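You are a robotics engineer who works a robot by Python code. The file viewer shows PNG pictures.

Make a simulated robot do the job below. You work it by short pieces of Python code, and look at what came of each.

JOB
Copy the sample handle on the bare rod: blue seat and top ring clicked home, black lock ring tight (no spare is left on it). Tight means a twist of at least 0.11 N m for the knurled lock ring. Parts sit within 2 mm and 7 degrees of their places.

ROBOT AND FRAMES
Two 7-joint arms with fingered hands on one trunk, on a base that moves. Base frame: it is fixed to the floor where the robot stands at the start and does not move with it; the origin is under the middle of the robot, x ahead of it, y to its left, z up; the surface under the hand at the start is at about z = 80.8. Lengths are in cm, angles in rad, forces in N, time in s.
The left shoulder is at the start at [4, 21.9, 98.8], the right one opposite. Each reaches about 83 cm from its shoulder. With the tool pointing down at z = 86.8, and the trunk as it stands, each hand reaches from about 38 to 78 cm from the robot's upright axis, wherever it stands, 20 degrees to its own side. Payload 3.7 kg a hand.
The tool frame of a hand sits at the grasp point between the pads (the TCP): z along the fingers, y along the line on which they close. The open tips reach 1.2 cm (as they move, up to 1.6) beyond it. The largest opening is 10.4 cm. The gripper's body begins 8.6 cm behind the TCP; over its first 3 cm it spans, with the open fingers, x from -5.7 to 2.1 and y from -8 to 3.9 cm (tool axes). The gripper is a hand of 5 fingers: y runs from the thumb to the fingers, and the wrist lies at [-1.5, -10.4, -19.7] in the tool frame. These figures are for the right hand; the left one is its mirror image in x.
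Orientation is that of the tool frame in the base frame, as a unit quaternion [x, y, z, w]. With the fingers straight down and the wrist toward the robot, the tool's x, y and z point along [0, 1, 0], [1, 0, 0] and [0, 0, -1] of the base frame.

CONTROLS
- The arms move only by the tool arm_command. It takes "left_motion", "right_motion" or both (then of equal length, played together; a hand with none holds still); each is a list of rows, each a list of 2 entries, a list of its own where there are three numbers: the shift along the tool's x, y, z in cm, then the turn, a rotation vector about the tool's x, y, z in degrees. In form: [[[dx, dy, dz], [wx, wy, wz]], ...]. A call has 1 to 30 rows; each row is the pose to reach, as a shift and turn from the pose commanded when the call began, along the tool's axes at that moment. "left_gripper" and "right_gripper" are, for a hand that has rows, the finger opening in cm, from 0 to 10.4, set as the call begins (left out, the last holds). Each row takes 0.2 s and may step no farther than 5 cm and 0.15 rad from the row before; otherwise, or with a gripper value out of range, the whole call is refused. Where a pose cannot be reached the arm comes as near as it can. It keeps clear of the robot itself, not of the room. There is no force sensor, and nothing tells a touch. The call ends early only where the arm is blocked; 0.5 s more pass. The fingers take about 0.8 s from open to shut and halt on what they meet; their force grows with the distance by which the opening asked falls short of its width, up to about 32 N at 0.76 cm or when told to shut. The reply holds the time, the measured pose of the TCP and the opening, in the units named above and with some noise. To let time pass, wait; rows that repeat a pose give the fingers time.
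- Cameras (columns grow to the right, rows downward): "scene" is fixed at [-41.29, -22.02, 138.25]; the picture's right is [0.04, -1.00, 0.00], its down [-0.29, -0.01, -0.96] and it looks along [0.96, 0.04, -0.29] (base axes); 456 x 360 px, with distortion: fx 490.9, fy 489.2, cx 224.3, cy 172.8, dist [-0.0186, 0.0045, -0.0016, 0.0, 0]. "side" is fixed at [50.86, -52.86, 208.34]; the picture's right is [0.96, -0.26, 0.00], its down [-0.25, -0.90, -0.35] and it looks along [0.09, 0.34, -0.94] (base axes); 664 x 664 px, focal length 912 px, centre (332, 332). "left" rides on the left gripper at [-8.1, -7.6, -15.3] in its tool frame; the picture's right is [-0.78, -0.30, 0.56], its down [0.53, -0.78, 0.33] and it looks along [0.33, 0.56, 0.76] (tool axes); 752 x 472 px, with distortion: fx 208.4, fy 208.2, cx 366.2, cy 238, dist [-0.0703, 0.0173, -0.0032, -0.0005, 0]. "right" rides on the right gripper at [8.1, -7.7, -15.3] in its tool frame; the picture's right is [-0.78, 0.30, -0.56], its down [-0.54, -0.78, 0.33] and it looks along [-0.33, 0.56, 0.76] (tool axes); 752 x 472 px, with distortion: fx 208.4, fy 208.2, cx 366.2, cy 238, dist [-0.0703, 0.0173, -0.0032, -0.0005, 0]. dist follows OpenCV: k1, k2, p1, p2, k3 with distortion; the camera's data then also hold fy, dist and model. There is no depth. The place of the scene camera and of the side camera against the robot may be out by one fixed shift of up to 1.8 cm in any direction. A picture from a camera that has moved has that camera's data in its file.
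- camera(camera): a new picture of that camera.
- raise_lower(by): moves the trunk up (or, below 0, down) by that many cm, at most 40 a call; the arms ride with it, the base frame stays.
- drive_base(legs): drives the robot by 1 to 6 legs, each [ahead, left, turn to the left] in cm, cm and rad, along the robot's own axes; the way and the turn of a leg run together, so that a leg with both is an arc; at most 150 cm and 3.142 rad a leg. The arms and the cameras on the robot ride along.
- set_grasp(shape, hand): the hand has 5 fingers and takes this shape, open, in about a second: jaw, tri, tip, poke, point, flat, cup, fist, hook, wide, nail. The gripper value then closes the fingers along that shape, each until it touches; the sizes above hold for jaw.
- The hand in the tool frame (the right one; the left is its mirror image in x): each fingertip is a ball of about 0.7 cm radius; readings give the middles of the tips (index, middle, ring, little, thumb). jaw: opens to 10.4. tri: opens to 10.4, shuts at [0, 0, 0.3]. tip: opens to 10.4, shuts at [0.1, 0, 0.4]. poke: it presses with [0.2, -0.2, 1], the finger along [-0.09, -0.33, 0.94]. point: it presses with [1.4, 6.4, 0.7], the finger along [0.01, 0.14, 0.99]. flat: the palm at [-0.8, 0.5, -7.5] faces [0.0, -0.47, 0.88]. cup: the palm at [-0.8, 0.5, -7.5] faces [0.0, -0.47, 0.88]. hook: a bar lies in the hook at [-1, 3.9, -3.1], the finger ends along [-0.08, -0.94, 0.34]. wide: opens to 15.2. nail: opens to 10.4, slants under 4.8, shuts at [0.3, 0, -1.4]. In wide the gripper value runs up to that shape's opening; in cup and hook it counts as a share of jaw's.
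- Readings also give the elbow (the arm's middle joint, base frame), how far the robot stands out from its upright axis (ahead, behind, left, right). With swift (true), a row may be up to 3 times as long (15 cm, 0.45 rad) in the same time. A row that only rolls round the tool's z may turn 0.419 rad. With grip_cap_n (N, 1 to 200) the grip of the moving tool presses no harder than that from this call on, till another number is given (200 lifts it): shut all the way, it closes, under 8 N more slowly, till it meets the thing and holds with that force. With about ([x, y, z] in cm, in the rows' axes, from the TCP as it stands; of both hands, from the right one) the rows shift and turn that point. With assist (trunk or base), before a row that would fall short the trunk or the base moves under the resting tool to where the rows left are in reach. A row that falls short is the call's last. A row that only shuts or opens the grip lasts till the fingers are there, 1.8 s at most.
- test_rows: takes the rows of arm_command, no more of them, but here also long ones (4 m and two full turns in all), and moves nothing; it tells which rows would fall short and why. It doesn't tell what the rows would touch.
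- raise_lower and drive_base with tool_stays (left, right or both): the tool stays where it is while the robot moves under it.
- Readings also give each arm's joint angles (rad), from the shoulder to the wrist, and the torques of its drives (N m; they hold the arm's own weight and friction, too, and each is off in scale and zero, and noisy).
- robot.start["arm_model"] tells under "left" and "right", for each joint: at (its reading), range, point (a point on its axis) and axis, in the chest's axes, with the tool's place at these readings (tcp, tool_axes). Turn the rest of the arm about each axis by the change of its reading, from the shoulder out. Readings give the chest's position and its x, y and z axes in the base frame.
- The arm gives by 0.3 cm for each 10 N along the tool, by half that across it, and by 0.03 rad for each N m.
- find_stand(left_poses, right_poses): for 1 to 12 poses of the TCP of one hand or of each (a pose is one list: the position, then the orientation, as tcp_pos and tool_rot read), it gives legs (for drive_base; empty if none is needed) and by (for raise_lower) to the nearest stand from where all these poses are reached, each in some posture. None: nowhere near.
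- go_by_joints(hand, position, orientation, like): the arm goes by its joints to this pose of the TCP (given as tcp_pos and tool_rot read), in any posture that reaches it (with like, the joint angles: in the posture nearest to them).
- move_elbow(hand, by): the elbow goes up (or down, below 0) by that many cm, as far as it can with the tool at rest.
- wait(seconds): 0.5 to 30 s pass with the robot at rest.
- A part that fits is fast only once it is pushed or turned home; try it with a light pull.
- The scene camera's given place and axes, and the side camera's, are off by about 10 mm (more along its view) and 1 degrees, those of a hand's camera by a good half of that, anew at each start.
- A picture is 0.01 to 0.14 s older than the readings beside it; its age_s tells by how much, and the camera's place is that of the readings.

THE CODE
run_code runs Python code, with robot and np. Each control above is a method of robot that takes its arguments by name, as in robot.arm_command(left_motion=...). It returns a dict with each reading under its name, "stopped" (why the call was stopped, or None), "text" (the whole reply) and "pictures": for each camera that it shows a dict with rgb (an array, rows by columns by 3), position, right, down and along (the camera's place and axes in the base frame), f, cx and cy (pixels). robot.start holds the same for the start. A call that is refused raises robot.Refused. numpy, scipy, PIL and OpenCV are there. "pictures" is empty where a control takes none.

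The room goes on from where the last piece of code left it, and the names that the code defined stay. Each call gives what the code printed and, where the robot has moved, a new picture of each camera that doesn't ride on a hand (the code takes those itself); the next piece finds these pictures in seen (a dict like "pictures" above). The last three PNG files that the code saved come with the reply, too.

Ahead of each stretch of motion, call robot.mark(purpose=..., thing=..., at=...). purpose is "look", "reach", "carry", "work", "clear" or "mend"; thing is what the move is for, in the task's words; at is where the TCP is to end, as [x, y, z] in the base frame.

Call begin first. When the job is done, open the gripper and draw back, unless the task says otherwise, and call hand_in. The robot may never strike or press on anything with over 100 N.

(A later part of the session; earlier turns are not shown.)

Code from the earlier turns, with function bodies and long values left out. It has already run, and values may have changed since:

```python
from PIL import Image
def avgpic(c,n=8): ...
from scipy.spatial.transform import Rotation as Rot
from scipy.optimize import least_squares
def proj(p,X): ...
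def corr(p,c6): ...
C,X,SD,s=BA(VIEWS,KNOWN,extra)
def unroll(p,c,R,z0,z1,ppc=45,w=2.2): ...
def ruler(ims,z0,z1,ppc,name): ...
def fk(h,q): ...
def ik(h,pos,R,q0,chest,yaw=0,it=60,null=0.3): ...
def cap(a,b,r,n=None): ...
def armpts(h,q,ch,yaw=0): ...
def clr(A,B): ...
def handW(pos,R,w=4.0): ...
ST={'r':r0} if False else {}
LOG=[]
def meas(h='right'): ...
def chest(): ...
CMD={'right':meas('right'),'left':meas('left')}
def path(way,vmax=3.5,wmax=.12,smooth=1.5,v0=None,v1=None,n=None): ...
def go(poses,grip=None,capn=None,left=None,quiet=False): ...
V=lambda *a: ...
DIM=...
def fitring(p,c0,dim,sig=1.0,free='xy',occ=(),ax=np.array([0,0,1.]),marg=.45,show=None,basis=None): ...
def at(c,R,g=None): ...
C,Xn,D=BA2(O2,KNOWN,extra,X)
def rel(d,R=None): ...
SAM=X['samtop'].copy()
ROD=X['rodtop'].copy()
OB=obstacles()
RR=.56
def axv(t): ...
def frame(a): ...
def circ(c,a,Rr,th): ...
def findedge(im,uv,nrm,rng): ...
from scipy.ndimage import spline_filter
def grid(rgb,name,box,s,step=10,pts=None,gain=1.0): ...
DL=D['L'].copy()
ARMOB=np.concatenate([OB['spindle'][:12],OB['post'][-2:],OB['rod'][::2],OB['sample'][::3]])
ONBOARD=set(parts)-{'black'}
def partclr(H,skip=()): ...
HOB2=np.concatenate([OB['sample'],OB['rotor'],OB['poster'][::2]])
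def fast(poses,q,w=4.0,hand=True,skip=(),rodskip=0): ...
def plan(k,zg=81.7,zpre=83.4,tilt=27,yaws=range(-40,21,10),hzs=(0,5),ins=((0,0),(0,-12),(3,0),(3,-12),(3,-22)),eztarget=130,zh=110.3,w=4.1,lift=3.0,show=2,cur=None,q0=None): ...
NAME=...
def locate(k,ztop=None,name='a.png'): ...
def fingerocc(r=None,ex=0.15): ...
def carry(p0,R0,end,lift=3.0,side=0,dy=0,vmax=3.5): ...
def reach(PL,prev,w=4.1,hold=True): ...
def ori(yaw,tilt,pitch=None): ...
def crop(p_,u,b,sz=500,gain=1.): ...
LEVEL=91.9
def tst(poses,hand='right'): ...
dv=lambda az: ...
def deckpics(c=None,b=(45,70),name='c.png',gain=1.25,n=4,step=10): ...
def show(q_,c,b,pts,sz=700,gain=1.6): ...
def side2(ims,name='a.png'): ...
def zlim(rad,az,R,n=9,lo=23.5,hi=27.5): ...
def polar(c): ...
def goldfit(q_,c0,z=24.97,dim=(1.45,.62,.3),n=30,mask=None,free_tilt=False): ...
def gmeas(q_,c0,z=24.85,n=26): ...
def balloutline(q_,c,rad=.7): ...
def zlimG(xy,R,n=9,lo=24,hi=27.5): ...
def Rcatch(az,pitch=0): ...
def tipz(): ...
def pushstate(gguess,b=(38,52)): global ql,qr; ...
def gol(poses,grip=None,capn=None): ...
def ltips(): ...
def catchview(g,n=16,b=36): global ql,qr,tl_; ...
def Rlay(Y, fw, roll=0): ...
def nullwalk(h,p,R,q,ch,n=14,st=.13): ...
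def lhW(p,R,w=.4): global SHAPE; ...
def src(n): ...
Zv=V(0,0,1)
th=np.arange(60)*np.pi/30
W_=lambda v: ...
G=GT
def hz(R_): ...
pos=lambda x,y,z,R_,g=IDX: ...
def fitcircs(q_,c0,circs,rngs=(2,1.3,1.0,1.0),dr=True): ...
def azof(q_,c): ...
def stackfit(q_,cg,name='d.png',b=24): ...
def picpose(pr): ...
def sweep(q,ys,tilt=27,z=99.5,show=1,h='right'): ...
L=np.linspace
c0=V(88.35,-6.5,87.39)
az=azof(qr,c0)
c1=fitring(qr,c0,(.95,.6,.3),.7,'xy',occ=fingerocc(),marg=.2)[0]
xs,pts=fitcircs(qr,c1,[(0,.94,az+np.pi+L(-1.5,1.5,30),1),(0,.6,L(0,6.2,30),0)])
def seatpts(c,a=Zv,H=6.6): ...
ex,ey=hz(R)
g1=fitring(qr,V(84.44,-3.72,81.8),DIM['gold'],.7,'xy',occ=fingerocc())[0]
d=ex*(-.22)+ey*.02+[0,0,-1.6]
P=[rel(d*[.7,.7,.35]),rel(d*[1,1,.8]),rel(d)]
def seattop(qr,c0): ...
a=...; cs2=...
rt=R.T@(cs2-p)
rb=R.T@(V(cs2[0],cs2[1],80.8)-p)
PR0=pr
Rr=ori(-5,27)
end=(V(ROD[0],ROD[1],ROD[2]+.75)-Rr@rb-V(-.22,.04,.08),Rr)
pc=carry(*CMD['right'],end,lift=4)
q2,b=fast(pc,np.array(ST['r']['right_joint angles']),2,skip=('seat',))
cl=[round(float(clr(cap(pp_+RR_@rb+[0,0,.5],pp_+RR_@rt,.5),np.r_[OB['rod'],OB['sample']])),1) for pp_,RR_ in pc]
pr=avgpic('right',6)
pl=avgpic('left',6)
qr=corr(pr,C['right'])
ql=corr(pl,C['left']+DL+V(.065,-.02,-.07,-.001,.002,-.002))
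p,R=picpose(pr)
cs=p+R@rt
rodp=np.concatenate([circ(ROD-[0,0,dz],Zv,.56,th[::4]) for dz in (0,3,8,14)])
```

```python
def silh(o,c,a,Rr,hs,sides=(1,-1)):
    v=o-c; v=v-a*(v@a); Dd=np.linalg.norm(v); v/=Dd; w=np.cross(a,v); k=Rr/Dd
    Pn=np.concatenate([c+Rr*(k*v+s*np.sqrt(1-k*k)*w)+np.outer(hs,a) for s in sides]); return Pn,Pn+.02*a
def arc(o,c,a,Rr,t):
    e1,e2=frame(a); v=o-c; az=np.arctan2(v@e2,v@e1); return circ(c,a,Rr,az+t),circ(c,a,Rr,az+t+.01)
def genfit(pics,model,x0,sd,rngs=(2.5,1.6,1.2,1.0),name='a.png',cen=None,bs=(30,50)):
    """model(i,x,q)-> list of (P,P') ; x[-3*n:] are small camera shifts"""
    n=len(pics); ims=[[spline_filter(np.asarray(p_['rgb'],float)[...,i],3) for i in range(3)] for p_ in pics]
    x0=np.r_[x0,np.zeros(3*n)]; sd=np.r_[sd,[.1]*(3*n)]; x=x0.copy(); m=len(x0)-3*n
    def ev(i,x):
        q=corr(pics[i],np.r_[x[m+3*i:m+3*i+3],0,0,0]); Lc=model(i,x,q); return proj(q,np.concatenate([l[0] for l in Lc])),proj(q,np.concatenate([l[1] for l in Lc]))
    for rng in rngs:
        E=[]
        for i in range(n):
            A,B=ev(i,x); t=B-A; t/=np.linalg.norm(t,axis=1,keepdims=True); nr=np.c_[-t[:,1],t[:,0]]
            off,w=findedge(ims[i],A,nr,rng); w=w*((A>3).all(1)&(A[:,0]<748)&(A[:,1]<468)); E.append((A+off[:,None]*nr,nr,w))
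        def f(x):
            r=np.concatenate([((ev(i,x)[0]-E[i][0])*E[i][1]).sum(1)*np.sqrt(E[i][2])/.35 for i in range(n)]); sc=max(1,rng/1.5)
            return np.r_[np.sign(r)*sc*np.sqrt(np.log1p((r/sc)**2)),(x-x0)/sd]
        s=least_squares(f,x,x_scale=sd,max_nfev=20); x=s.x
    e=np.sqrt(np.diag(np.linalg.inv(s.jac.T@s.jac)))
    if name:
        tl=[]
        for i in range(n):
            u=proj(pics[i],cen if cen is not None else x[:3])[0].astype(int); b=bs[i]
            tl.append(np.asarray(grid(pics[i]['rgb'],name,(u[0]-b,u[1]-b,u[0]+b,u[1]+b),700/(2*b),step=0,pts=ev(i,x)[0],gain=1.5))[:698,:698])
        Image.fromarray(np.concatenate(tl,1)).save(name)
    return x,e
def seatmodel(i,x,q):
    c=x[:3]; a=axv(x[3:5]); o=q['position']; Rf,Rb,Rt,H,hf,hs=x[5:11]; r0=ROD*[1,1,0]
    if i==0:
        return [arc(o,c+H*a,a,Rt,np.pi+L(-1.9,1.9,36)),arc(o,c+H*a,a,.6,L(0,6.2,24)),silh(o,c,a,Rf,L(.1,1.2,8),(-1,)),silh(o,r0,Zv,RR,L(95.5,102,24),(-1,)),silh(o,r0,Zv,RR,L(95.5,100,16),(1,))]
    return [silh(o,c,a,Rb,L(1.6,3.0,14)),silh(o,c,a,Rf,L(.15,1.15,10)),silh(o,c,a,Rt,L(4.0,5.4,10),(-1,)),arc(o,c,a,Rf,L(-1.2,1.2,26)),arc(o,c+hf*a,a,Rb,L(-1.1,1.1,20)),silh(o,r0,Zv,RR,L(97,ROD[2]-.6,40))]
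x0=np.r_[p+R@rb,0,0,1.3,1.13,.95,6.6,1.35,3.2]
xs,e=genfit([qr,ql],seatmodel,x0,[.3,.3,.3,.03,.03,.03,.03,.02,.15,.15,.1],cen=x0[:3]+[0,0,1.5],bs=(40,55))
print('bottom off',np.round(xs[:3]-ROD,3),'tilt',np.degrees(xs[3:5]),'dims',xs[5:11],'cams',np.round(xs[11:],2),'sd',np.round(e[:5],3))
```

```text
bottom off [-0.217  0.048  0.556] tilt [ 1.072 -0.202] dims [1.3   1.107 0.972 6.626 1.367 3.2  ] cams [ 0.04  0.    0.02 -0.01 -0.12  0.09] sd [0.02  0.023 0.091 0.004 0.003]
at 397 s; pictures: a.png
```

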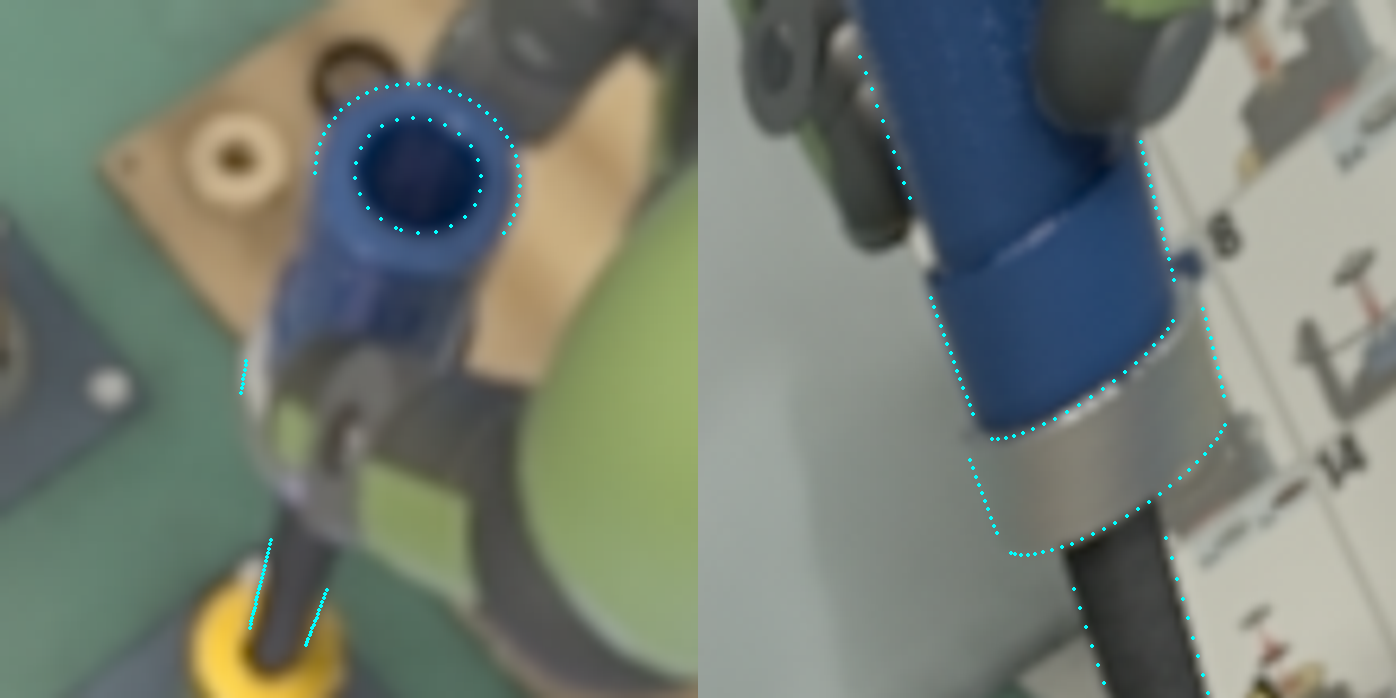

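```python
def seatlook(xs,dc,name='a.png'):
    pr=avgpic('right',5); pl=avgpic('left',5); ST['pics']=(pr,pl); qr=corr(pr,C['right']); ql=corr(pl,C['left']+DL+V(.055,-.14,.02,-.001,.002,-.002))
    x0=xs[:11].copy(); x0[:3]+=dc
    def mdl(i,x,q):
        Lc=seatmodel(i,x,q)
        if i==1: Lc[-1]=silh(q['position'],ROD*[1,1,0],Zv,RR,L(96,x0[2]-1.2,40))
        return Lc
    x,e=genfit([qr,ql],mdl,x0,[.25,.25,.3,.03,.03,.01,.01,.01,.05,.05,.05],cen=x0[:3]+[0,0,1.5],bs=(40,55),name=name)
    print('bottom off',np.round(x[:3]-ROD,3),'tilt',np.round(np.degrees(x[3:5]),1),'cams',np.round(x[11:],2)); return x
d=V(.17,-.05,0)
go([rel(d*.8+[0,0,-.12]),rel(d+[0,0,-.33]),rel(d+[0,0,-.58]),rel(d+[0,0,-.88]),rel(d+[0,0,-1.2])])
xs2=seatlook(xs,d+[0,0,-1.2])
```

```text
t 398.4 stop None tcp [ 57.01  -0.44 112.72] err [-0.229  0.106 -0.091] rot [ 0.1  -0.11  0.22] w 1.45 elbow [44.82, -39.34, 127.75] chest z 112.2
   q [2.147, 0.531, -1.527, 2.107, 1.442, -1.29, 1.939] tq [10.82, -1.45, 5.28, -2.19, -0.91, 0.13, 0.0] tips [0.15, 1.28, 0.37] [0.12, -1.54, 0.35]
bottom off [-0.038  0.041 -0.589] tilt [1.7 0.1] cams [ 0.03 -0.03 -0.01  0.04 -0.06  0.07]
at 398 s; pictures: scene, side, a.png
```

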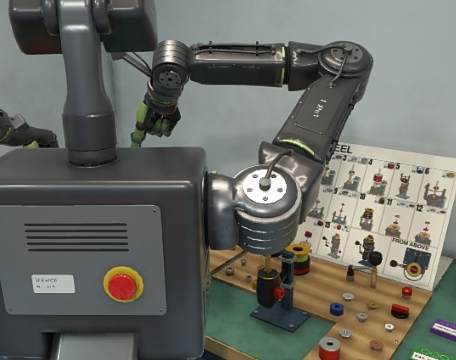

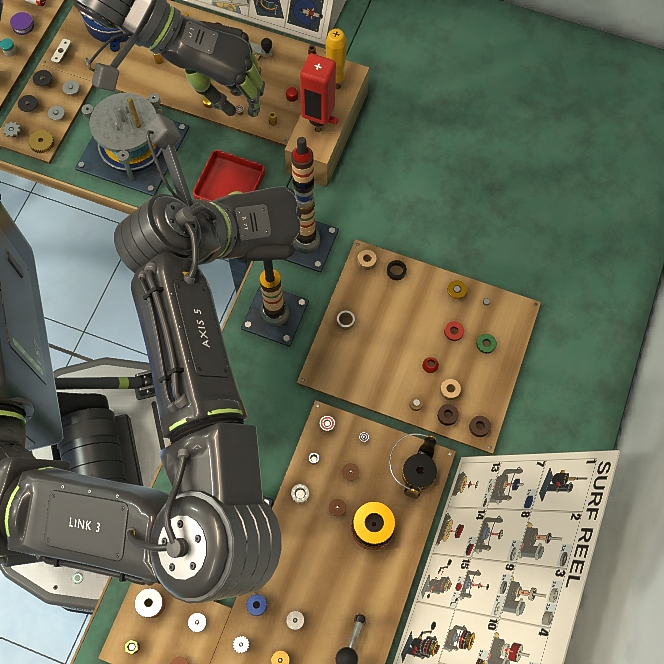

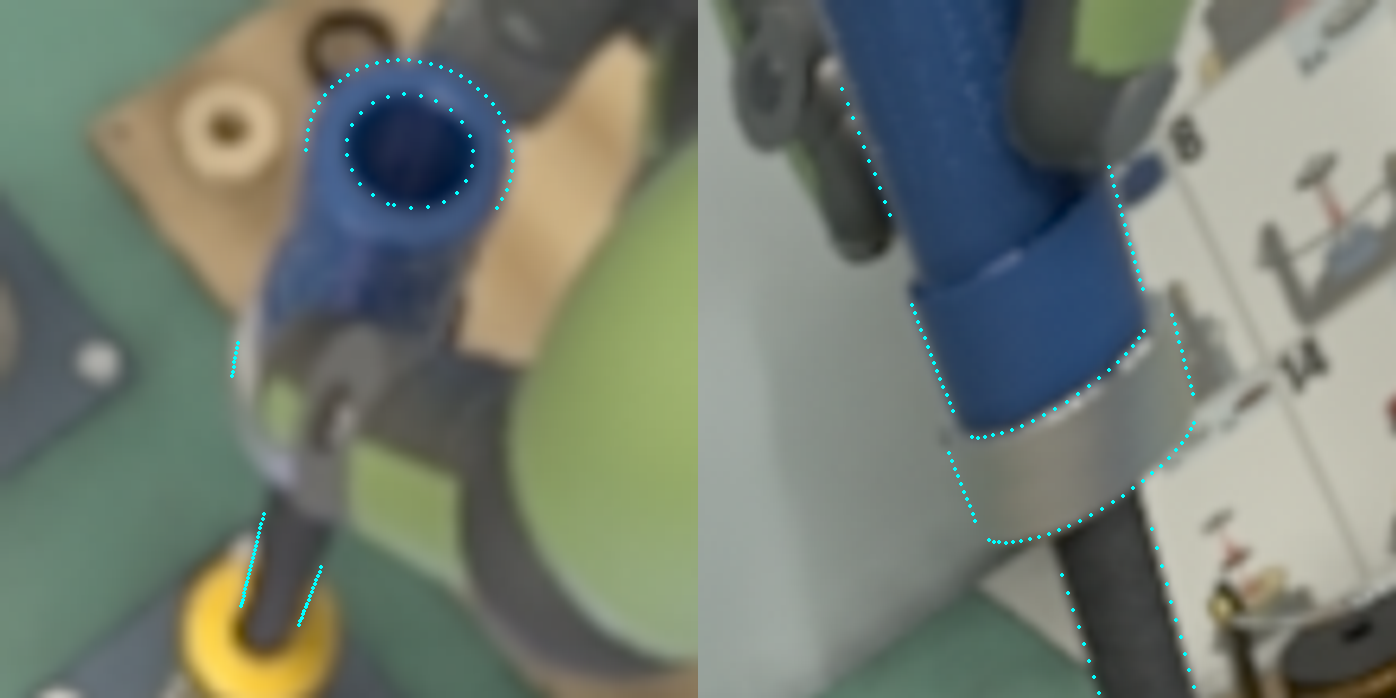

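```python
print(axv((.03,0)))
p0,R0=CMD['right']; g0=p0+R0@G; Rs=Rot.from_euler('y',-1.0,degrees=True).as_matrix()@R0
dz=xs2[2]-LEVEL-.1; print(dz)
pa=path([(p0,R0),at(g0+[-.06,-.03,-2.5],Rs),at(g0+[-.1,-.03,-dz],Rs)],vmax=2.6,v0=.6,v1=.25,smooth=0)
q,b=fast(pa,np.array(ST['r']['right_joint angles']),2,hand=False); print(len(pa),b); assert b['er']<.2 and b['arm']>2
r=go(pa)
pr=avgpic('right',6); pl=avgpic('left',8); qr=corr(pr,C['right']); ql=corr(pl,C['left']+DL); p,R=picpose(pr)
side2([crop(PR0,(360,280),40,600,1.6),crop(pr,(360,280),40,600,1.6),crop(pl,proj(ql,ROD*[1,1,0]+[0,0,96])[0],45,600,1.6)],'d.png')
ruler([unroll(ql,ROD,1.3,90,102,55),unroll(ql,V(*SAM[:2],0),1.3,90,102,55),unroll(ql,ROD,.95,90,102,55),unroll(ql,V(*SAM[:2],0),.95,90,102,55)],90,102,55,'b.png')
```

```text
[0.03 0.   1.  ]
14.648874334711076
8 {'arm': 10.4, 'rod': 99.0, 'hand': 99.0, 'part': 99.0, 'mg': 0.23, 'q6': -1.28, 'er': 0.0, 'ez': 120.7}
t 400.4 stop None tcp [56.84 -0.54 98.1 ] err [-0.294  0.036 -0.062] rot [ 0.06 -0.09  0.15] w 1.46 elbow [48.51, -38.64, 120.96] chest z 112.52
   q [1.874, 0.506, -1.772, 2.3, 0.918, -1.229, 2.227] tq [10.93, -1.01, 4.46, -0.97, -0.58, -0.13, -0.08] tips [0.15, 1.28, 0.37] [0.12, -1.54, 0.35]
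at 400 s; pictures: scene, side, d.png, b.png
```

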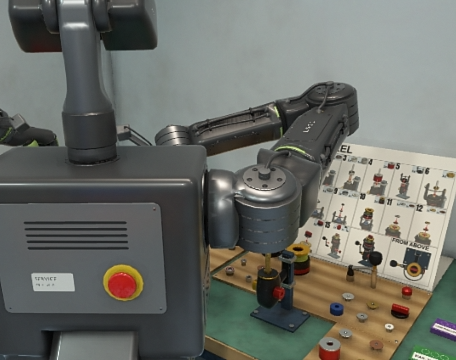

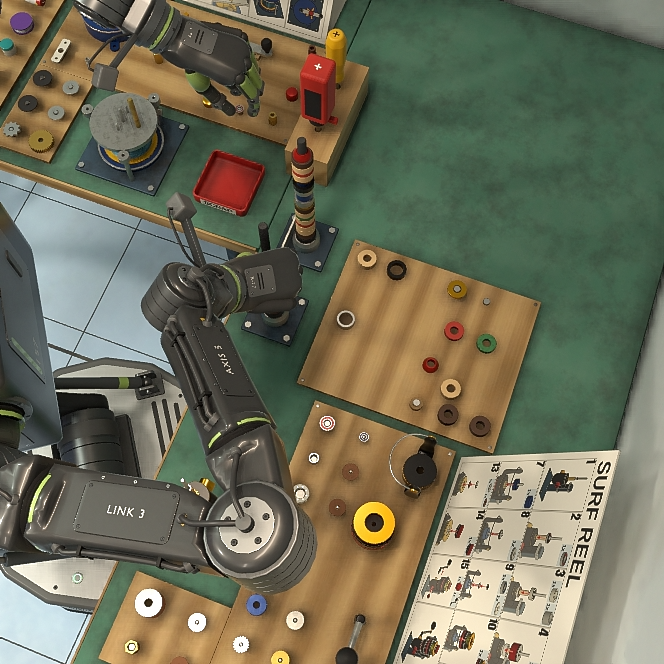

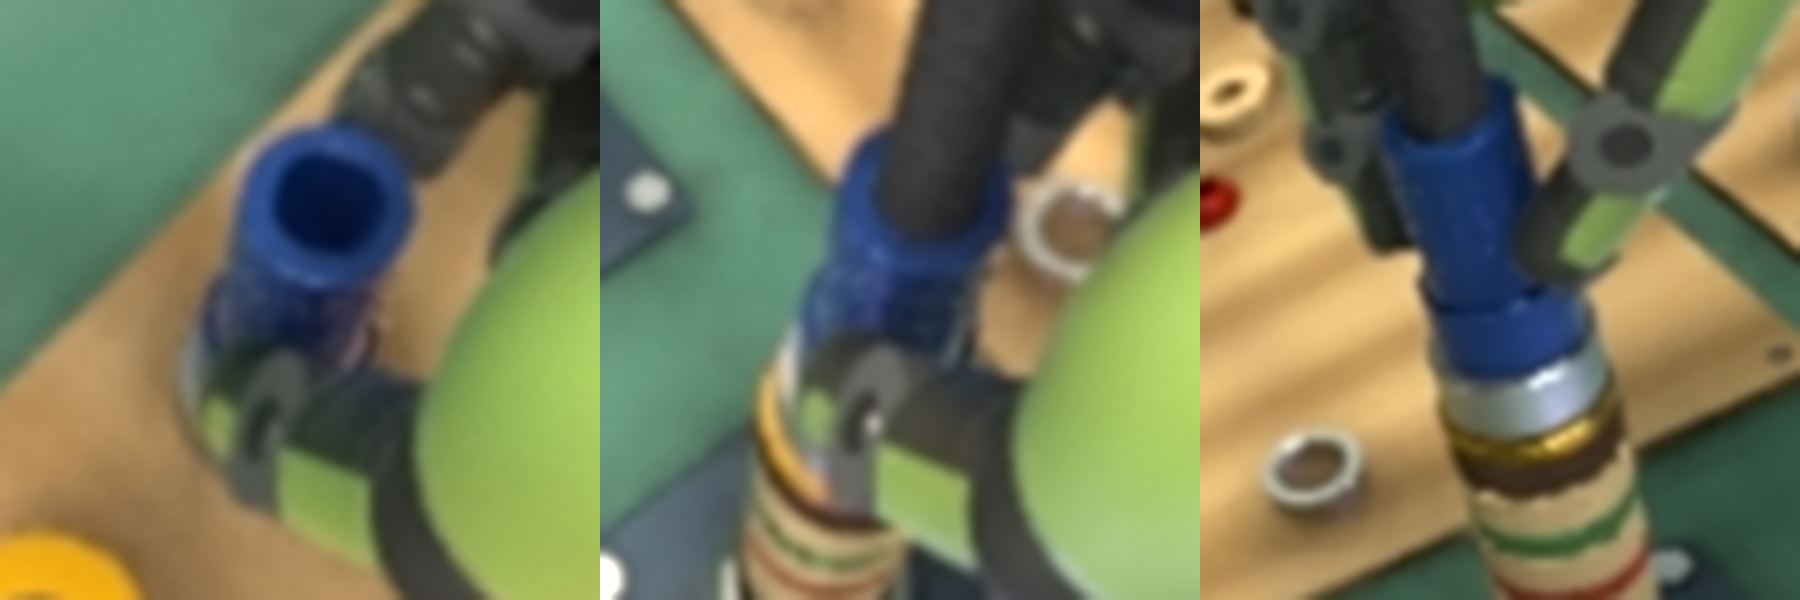

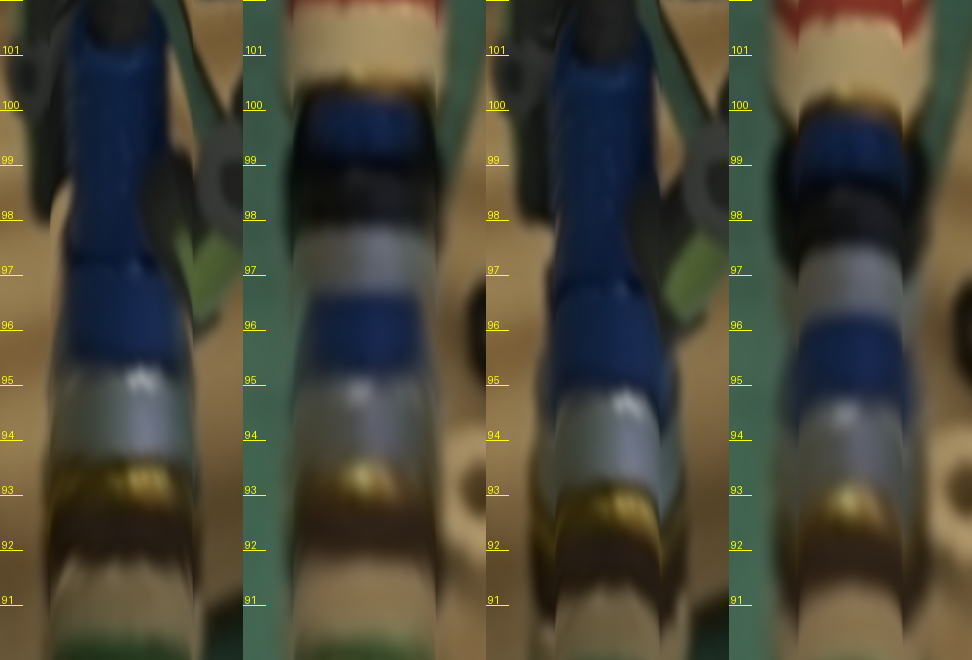

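```python
PLs=[pl]; QL0=ql
def zshift(pa_,pb_,z0,z1,Rr,q_=None,w=.5):
    q_=q_ or QL0; qa=dict(q_); qb=dict(q_); qa['rgb']=pa_['rgb']; qb['rgb']=pb_['rgb']
    A=unroll(qa,ROD,Rr,z0,z1,50,w).mean(1); best=[]
    for s in np.arange(-.8,.81,.01):
        B=unroll(qb,ROD,Rr,z0+s,z1+s,50,w).mean(1); n=min(len(A),len(B)); a_,b_=np.diff(A[:n],axis=0),np.diff(B[:n],axis=0)
        best.append(((a_*b_).sum()/np.sqrt((a_*a_).sum()*(b_*b_).sum()),s))
    return np.round(max(best),3)
robot.mark(purpose='work',thing='blue seat',at=np.round(meas()[0]-[0,0,.25],1).tolist())
Z0=CMD['right'][0][2]
r=go([rel([0,0,0]),rel([0,0,-.25]),rel([0,0,-.5]),rel([0,0,-.75])],grip=.5,capn=25)
pl=avgpic('left',8); PLs.append(pl); print('flange',zshift(PLs[0],pl,94.5,96,1.2),'top',zshift(PLs[0],pl,100,101.6,.95),'stack',zshift(PLs[0],pl,88,92.6,1.45))
ql=corr(pl,C['left']+DL)
ruler([unroll(QL0,ROD,1.3,90,102,55),unroll(ql,ROD,1.3,90,102,55),unroll(ql,V(*SAM[:2],0),1.3,90,102,55)],90,102,55,'b.png')
```

```text
t 401.4 stop None tcp [56.87 -0.45 97.92] err [-0.264  0.126  0.508] rot [ 0.28 -0.37  0.26] w 1.2 elbow [48.26, -38.3, 120.59] chest z 112.52
   q [1.866, 0.506, -1.775, 2.302, 0.901, -1.229, 2.232] tq [7.94, -0.61, 1.22, -0.46, 0.25, -0.4, -0.25] tips [-0.02, 1.07, 0.39] [0.11, -1.56, 0.22]
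flange [ 0.99 -0.09] top [ 0.988 -0.13 ] stack [0.993 0.01 ]
at 401 s; pictures: scene, side, b.png
```

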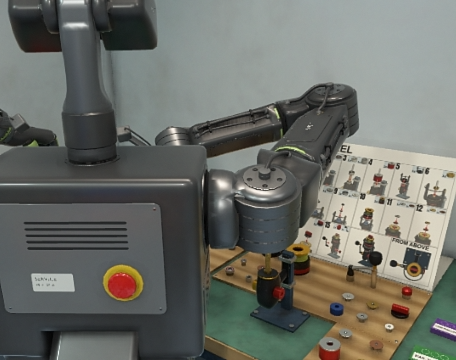

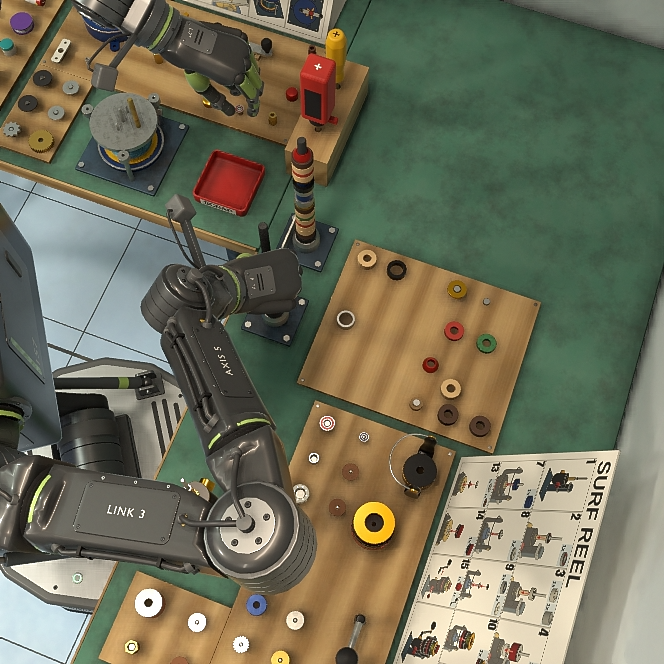

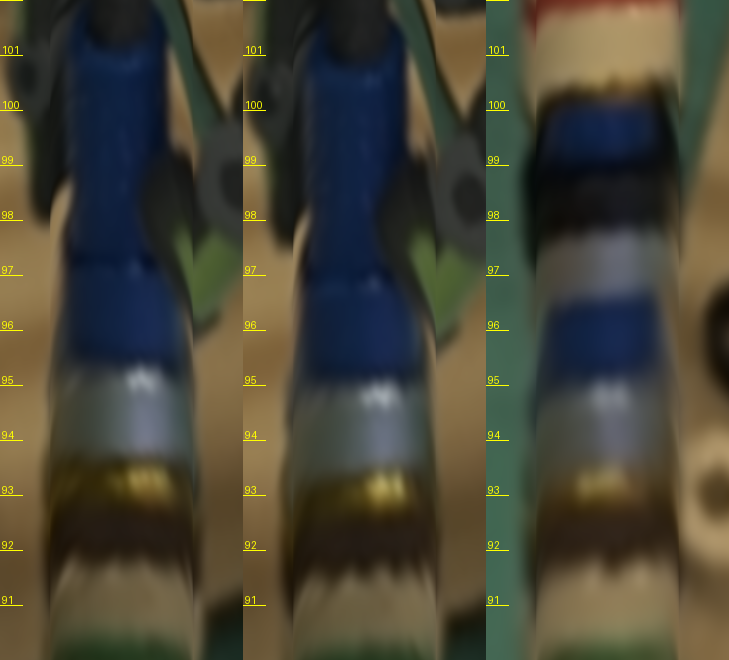

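```python
def jac(q,h='right'):
    f=lambda q:fk(h,q); o=f(q); J=np.zeros((6,7))
    for i in range(7):
        dq=q.copy(); dq[i]+=1e-4; o2=f(dq); J[:3,i]=(o2[0]-o[0])/1e-4/100; J[3:,i]=Rot.from_matrix(o2[1]@o[1].T).as_rotvec()/1e-4
    return J
q=np.array(ST['r']['right_joint angles']); J_=jac(q); dt=np.array(LOG[-1]['right_joint torques'])-np.array(LOG[-2]['right_joint torques'])
print(np.round(J_,3)); print(dt, 'F',np.linalg.lstsq(J_[:3].T,dt,rcond=None)[0],'wrench',np.linalg.lstsq(J_.T,dt,rcond=None)[0])
print(zshift(PLs[0],PLs[1],96.3,97.8,1.1))
```

```text
[[ 0.144  0.233  0.008 -0.407 -0.139 -0.114  0.014]
 [-0.    -0.302  0.213  0.038 -0.054  0.19   0.026]
 [ 0.36   0.071  0.378 -0.088 -0.129  0.028  0.025]
 [ 0.     0.293  0.836 -0.193 -0.176  0.637  0.648]
 [-1.     0.    -0.485  0.177  0.961  0.276  0.315]
 [-0.    -0.956  0.256  0.965 -0.212  0.72  -0.694]]
[-2.99  0.4  -3.24  0.51  0.83 -0.27 -0.17] F [ 0.484 -1.731 -7.83 ] wrench [ 0.972 -3.282 -8.996  0.758 -0.151  0.424]
[ 0.974 -0.07 ]
at 401 s; pictures: none, as the robot has not moved
```

```python
r=go([rel([0,0,-.3]),rel([0,0,-.6]),rel([0,0,-.9])])
pl=avgpic('left',8); PLs.append(pl); print('flange',zshift(PLs[0],pl,94.5,96,1.2),'top',zshift(PLs[0],pl,100,101.6,.95),'stack',zshift(PLs[0],pl,88,92.6,1.45))
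dt=np.array(LOG[-1]['right_joint torques'])-np.array(LOG[-3]['right_joint torques']); print('F',np.linalg.lstsq(J_[:3].T,dt,rcond=None)[0])
u=proj(QL0,ROD*[1,1,0]+[0,0,96.5])[0]
side2([crop(p_,u,36,600,1.6) for p_ in PLs[-3:]],'d.png')
```

```text
t 402.4 stop None tcp [56.87 -0.49 97.46] err [-0.264  0.086  0.948] rot [ 0.44 -0.72  0.26] w 1.21 elbow [48.32, -38.53, 120.03] chest z 112.51
   q [1.847, 0.508, -1.784, 2.307, 0.866, -1.23, 2.243] tq [5.67, -2.39, -0.71, 0.8, 1.29, -0.54, -0.39] tips [0.09, 1.15, 0.4] [0.22, -1.47, 0.22]
flange [ 0.999 -0.09 ] top [ 0.982 -0.1  ] stack [0.991 0.05 ]
F [ -1.233   0.167 -13.911]
at 402 s; pictures: scene, side, d.png
```

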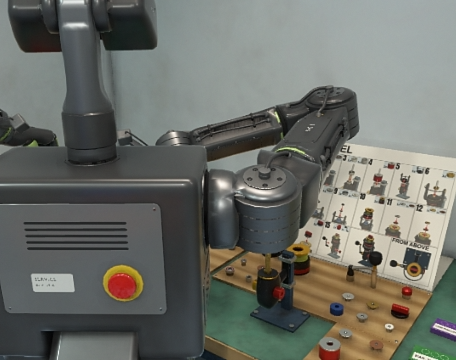

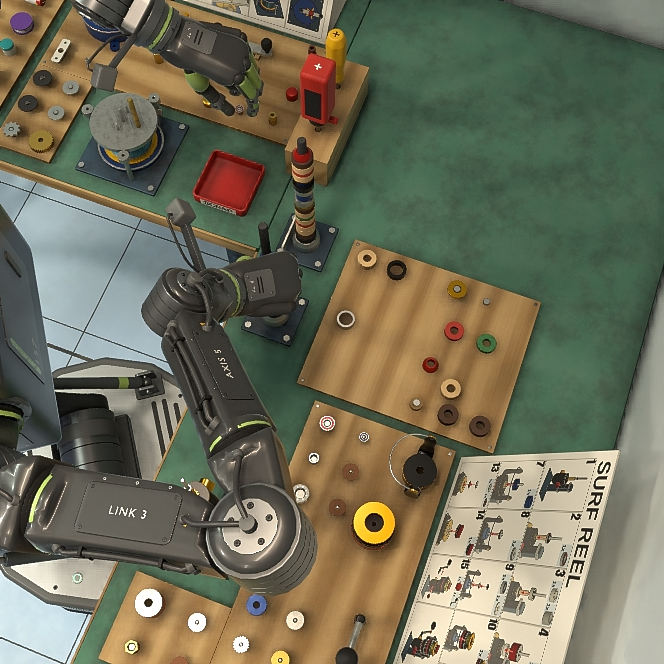

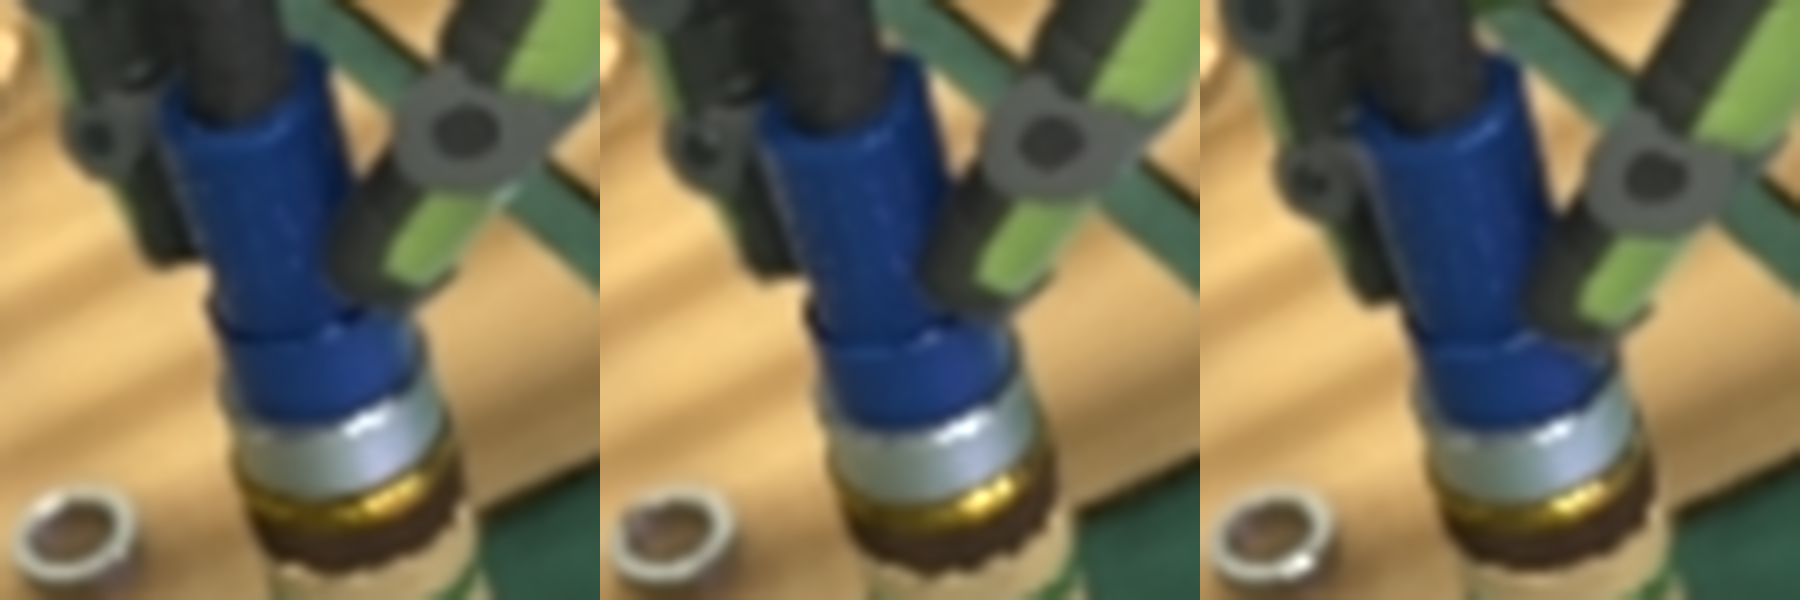

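```python
r=go([rel([0,0,.5]),rel([0,0,.95]),rel([0,0,1.2]),rel([0,0,1.45])],capn=9)
pl=avgpic('left',8); PLs.append(pl); print('flange',zshift(PLs[0],pl,94.5,96,1.2),'top',zshift(PLs[0],pl,100,101.6,.95),'stack',zshift(PLs[0],pl,88,92.6,1.45))
dt=np.array(LOG[-1]['right_joint torques'])-np.array(LOG[-4]['right_joint torques']); print('F',np.linalg.lstsq(J_[:3].T,dt,rcond=None)[0])
side2([crop(p_,u,36,600,1.6) for p_ in PLs[-3:]],'d.png')
```

```text
t 403.7 stop None tcp [56.93 -0.47 97.79] err [-0.204  0.106 -0.172] rot [-0.02 -0.01  0.17] w 1.21 elbow [48.78, -38.76, 120.72] chest z 112.43
   q [1.876, 0.503, -1.784, 2.302, 0.911, -1.227, 2.238] tq [14.04, 0.6, 7.45, -0.48, -1.34, -0.12, 0.05] tips [0.09, 1.15, 0.4] [-0.01, -1.63, 0.28]
flange [ 0.996 -0.15 ] top [ 0.961 -0.12 ] stack [0.997 0.01 ]
F [-3.811 -5.    10.645]
at 404 s; pictures: scene, side, d.png
```

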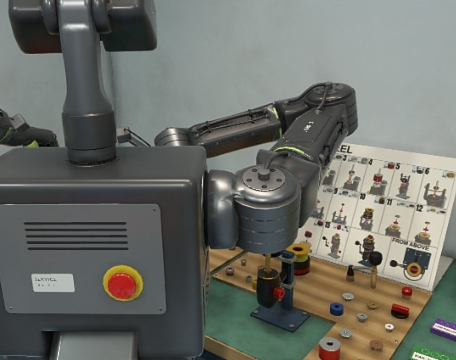

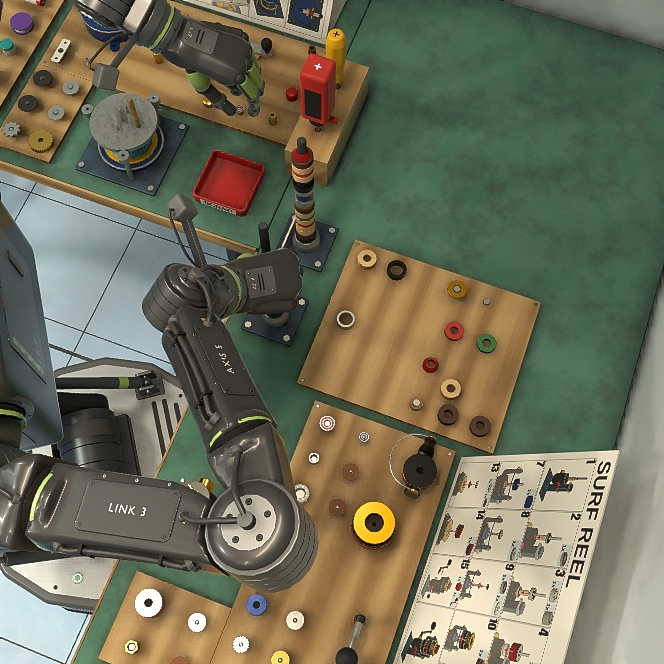

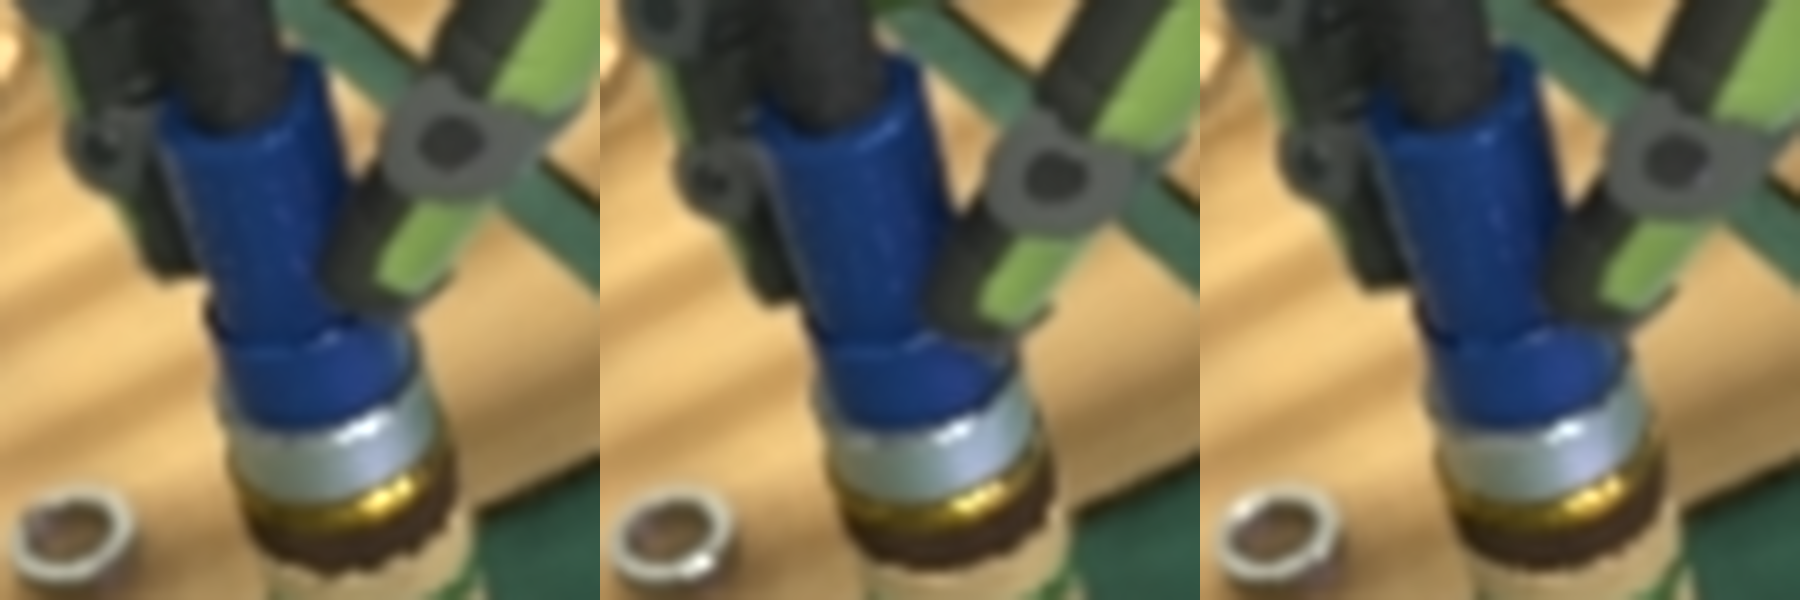

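```python
r=go([rel([0,0,.3]),rel([0,0,.6])])
pl=avgpic('left',8); PLs.append(pl); print('flange',zshift(PLs[0],pl,94.5,96,1.2),'top',zshift(PLs[0],pl,100,101.6,.95),'stack',zshift(PLs[0],pl,88,92.6,1.45))
dt=np.array(LOG[-1]['right_joint torques'])-np.array(LOG[-5]['right_joint torques']); print('F',np.linalg.lstsq(J_[:3].T,dt,rcond=None)[0])
side2([crop(p_,u,36,600,1.6) for p_ in PLs[-3:]],'d.png')
```

```text
t 404.4 stop None tcp [56.96 -0.57 98.37] err [-0.174  0.006 -0.192] rot [-0.11  0.06  0.27] w 1.26 elbow [48.3, -38.82, 120.95] chest z 112.43
   q [1.888, 0.506, -1.772, 2.3, 0.93, -1.227, 2.227] tq [14.74, 0.75, 8.33, -1.57, -1.76, -0.09, 0.09] tips [0.09, 1.15, 0.4] [-0.09, -1.62, 0.35]
flange [ 0.997 -0.15 ] top [ 0.985 -0.14 ] stack [0.995 0.01 ]
F [-1.359 -3.34  11.745]
at 404 s; pictures: scene, side, d.png
```

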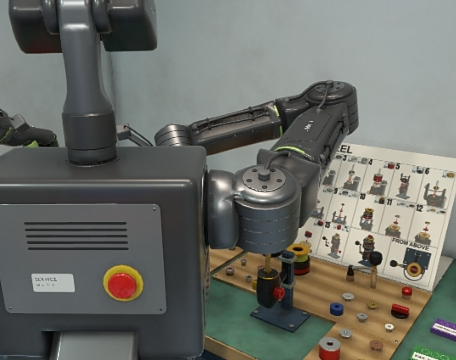

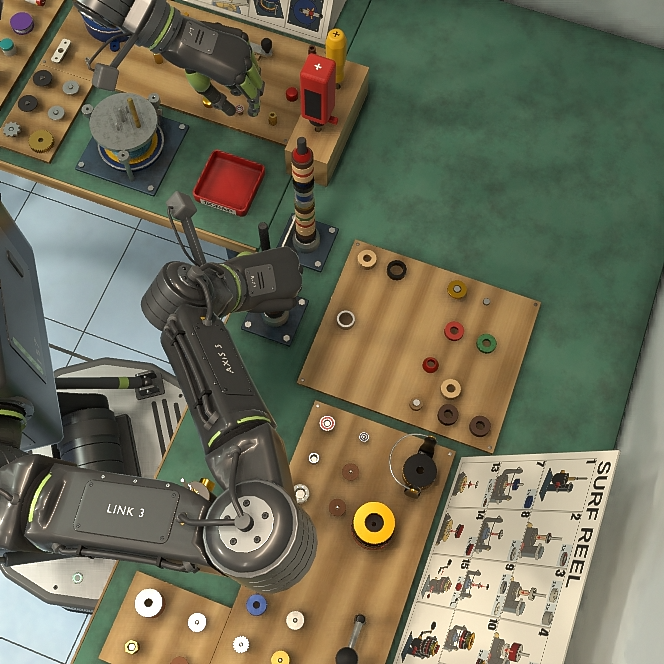

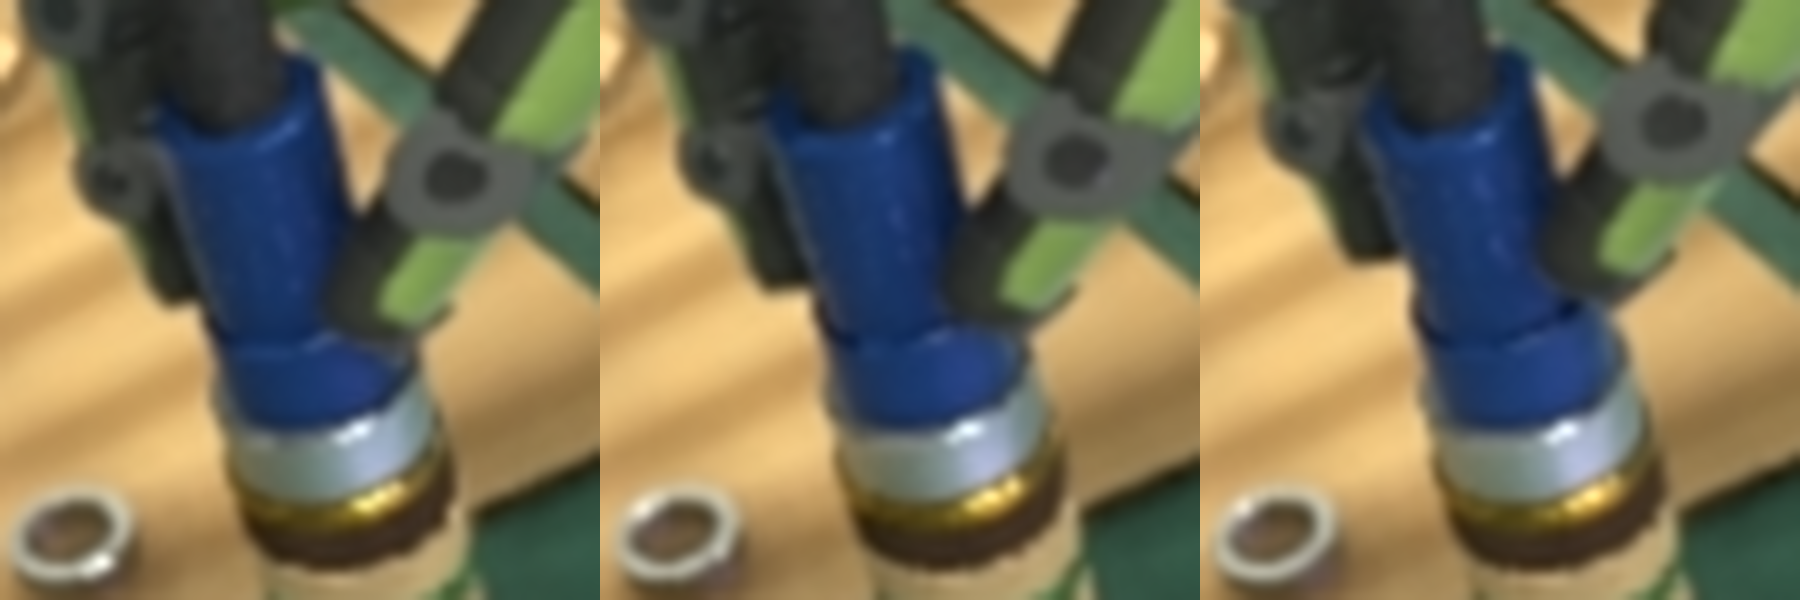

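```python
ROD0=OB['rod'].copy()
OB['rod']=np.r_[ROD0,cap([ROD[0],ROD[1],81],[ROD[0],ROD[1],93.5],1.47),cap([ROD[0],ROD[1],94],[ROD[0],ROD[1],99.6],1.1)]
def fast(poses,q,w=4.0,hand=True,skip=(),rodskip=0):
    ch=chest(); ca=ch_=cr=cp=mg_=99; q6=9; er=0
    for i,(p,R) in enumerate(poses):
        q,e,mg,el=ik('right',p,R,q,ch,it=3,null=0)
        ca=min(ca,clr(armpts('right',q,ch)[::3],ARMOB)); mg_=min(mg_,mg); q6=min(q6,abs(q[5])); er=max(er,e)
        if hand:
            H=handW(p,R,w); cr=min(cr,clr(H,OB['rod'])) if (i>=rodskip and np.linalg.norm((p-ROD)[:2])>4.2) else cr
            if p[2]<100: ch_=min(ch_,clr(H[::2],HOB2))
            if p[2]<92: cp=min(cp,partclr(H,skip))
    return q,dict(arm=round(float(ca),1),rod=round(float(cr),1),hand=round(float(ch_),1),part=round(float(cp),2),mg=round(float(mg_),2),q6=round(float(q6),2),er=round(float(er),1),ez=round(float(el[2]),1))
print(NAME,X['silver'])
PL=plan('silver',zg=81.72,w=3.7,yaws=range(-10,41,10),eztarget=125,ins=((0,0),(3,0),(0,12)),show=5)
```

```text
{'brown': 'brown ring', 'cork': 'cork ring', 'red': 'red ring', 'green': 'green ring', 'gold': 'gold ring', 'seat': 'blue seat', 'silver': 'silver hood', 'lock': 'black lock ring', 'cone': 'top ring', 'black': 'black butt ring', 'pair': 'brown ring and gold ring'} [66.859 -4.176 81.753]
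silver cost 46.0 yaw 10 hz 5 side 0 dy 0 {'arm': 6.4, 'rod': 2.7, 'hand': 10.6, 'part': 6.71, 'mg': 0.18, 'q6': 0.61, 'er': 0.0, 'ez': 109.8} {'arm': 6.8, 'rod': 2.8, 'hand': 11.1, 'part': 6.94, 'mg': 0.36, 'q6': 0.61, 'er': 0.0, 'ez': 130.0}
silver cost 49.7 yaw 10 hz 0 side 0 dy 0 {'arm': 6.5, 'rod': 2.7, 'hand': 10.6, 'part': 6.71, 'mg': 0.17, 'q6': 0.59, 'er': 0.0, 'ez': 110.3} {'arm': 6.9, 'rod': 2.8, 'hand': 11.1, 'part': 6.94, 'mg': 0.36, 'q6': 0.6, 'er': 0.0, 'ez': 130.8}
silver cost 50.5 yaw 10 hz 5 side 3 dy 0 {'arm': 6.4, 'rod': 2.7, 'hand': 10.6, 'part': 6.71, 'mg': 0.18, 'q6': 0.61, 'er': 0.0, 'ez': 109.8} {'arm': 6.7, 'rod': 2.8, 'hand': 11.1, 'part': 6.94, 'mg': 0.36, 'q6': 0.61, 'er': 0.0, 'ez': 130.6}
silver cost 54.6 yaw 20 hz 5 side 0 dy 0 {'arm': 6.7, 'rod': 2.9, 'hand': 9.7, 'part': 6.35, 'mg': 0.18, 'q6': 0.45, 'er': 0.0, 'ez': 110.5} {'arm': 7.0, 'rod': 2.9, 'hand': 10.2, 'part': 6.64, 'mg': 0.36, 'q6': 0.46, 'er': 0.0, 'ez': 131.1}
silver cost 54.8 yaw 10 hz 0 side 3 dy 0 {'arm': 6.5, 'rod': 2.7, 'hand': 10.6, 'part': 6.71, 'mg': 0.17, 'q6': 0.59, 'er': 0.0, 'ez': 110.3} {'arm': 6.9, 'rod': 2.8, 'hand': 11.1, 'part': 6.94, 'mg': 0.36, 'q6': 0.6, 'er': 0.0, 'ez': 131.4}
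at 404 s; pictures: none, as the robot has not moved
```

```python
LEVEL=96.75
print(np.round([pp_+RR_@G for pp_,RR_ in PL['pb']],1))
reach(PL,None,3.7,True)
cc=locate('silver',name='b.png')
qr,ql=deckpics(c=cc,b=(35,25),n=6,gain=1.3)
```

```text
[[57.  -1.4 98.5]
 [57.1 -3.2 98.9]
 [58.8 -5.1 99.8]
 [61.4 -5.9 99.2]
 [64.3 -6.  97.5]
 [66.  -5.7 95. ]
 [66.4 -5.1 91.8]
 [66.7 -4.5 88.6]
 [66.9 -4.2 86. ]
 [66.9 -4.2 84.2]
 [66.9 -4.2 83.4]]
t 408.1 stop None tcp [66.72 -4.17 83.75] err [-0.199  0.17   0.056] rot [ 0.09 -0.06 -0.01] w 3.68 elbow [47.57, -42.0, 110.83] chest z 112.04
   q [1.559, 0.621, -1.932, 1.859, 0.784, -0.625, 1.677] tq [13.55, -0.15, 6.48, 1.07, -0.48, 0.25, 0.0] tips [0.03, 2.66, 0.33] [-0.02, -2.69, 0.24]
ring [66.768 -4.139 82.   ] vs map [-0.092  0.037] vs tips [ 0.086 -0.098] rms 4.3
at 408 s; pictures: scene, side, b.png, c.png
```

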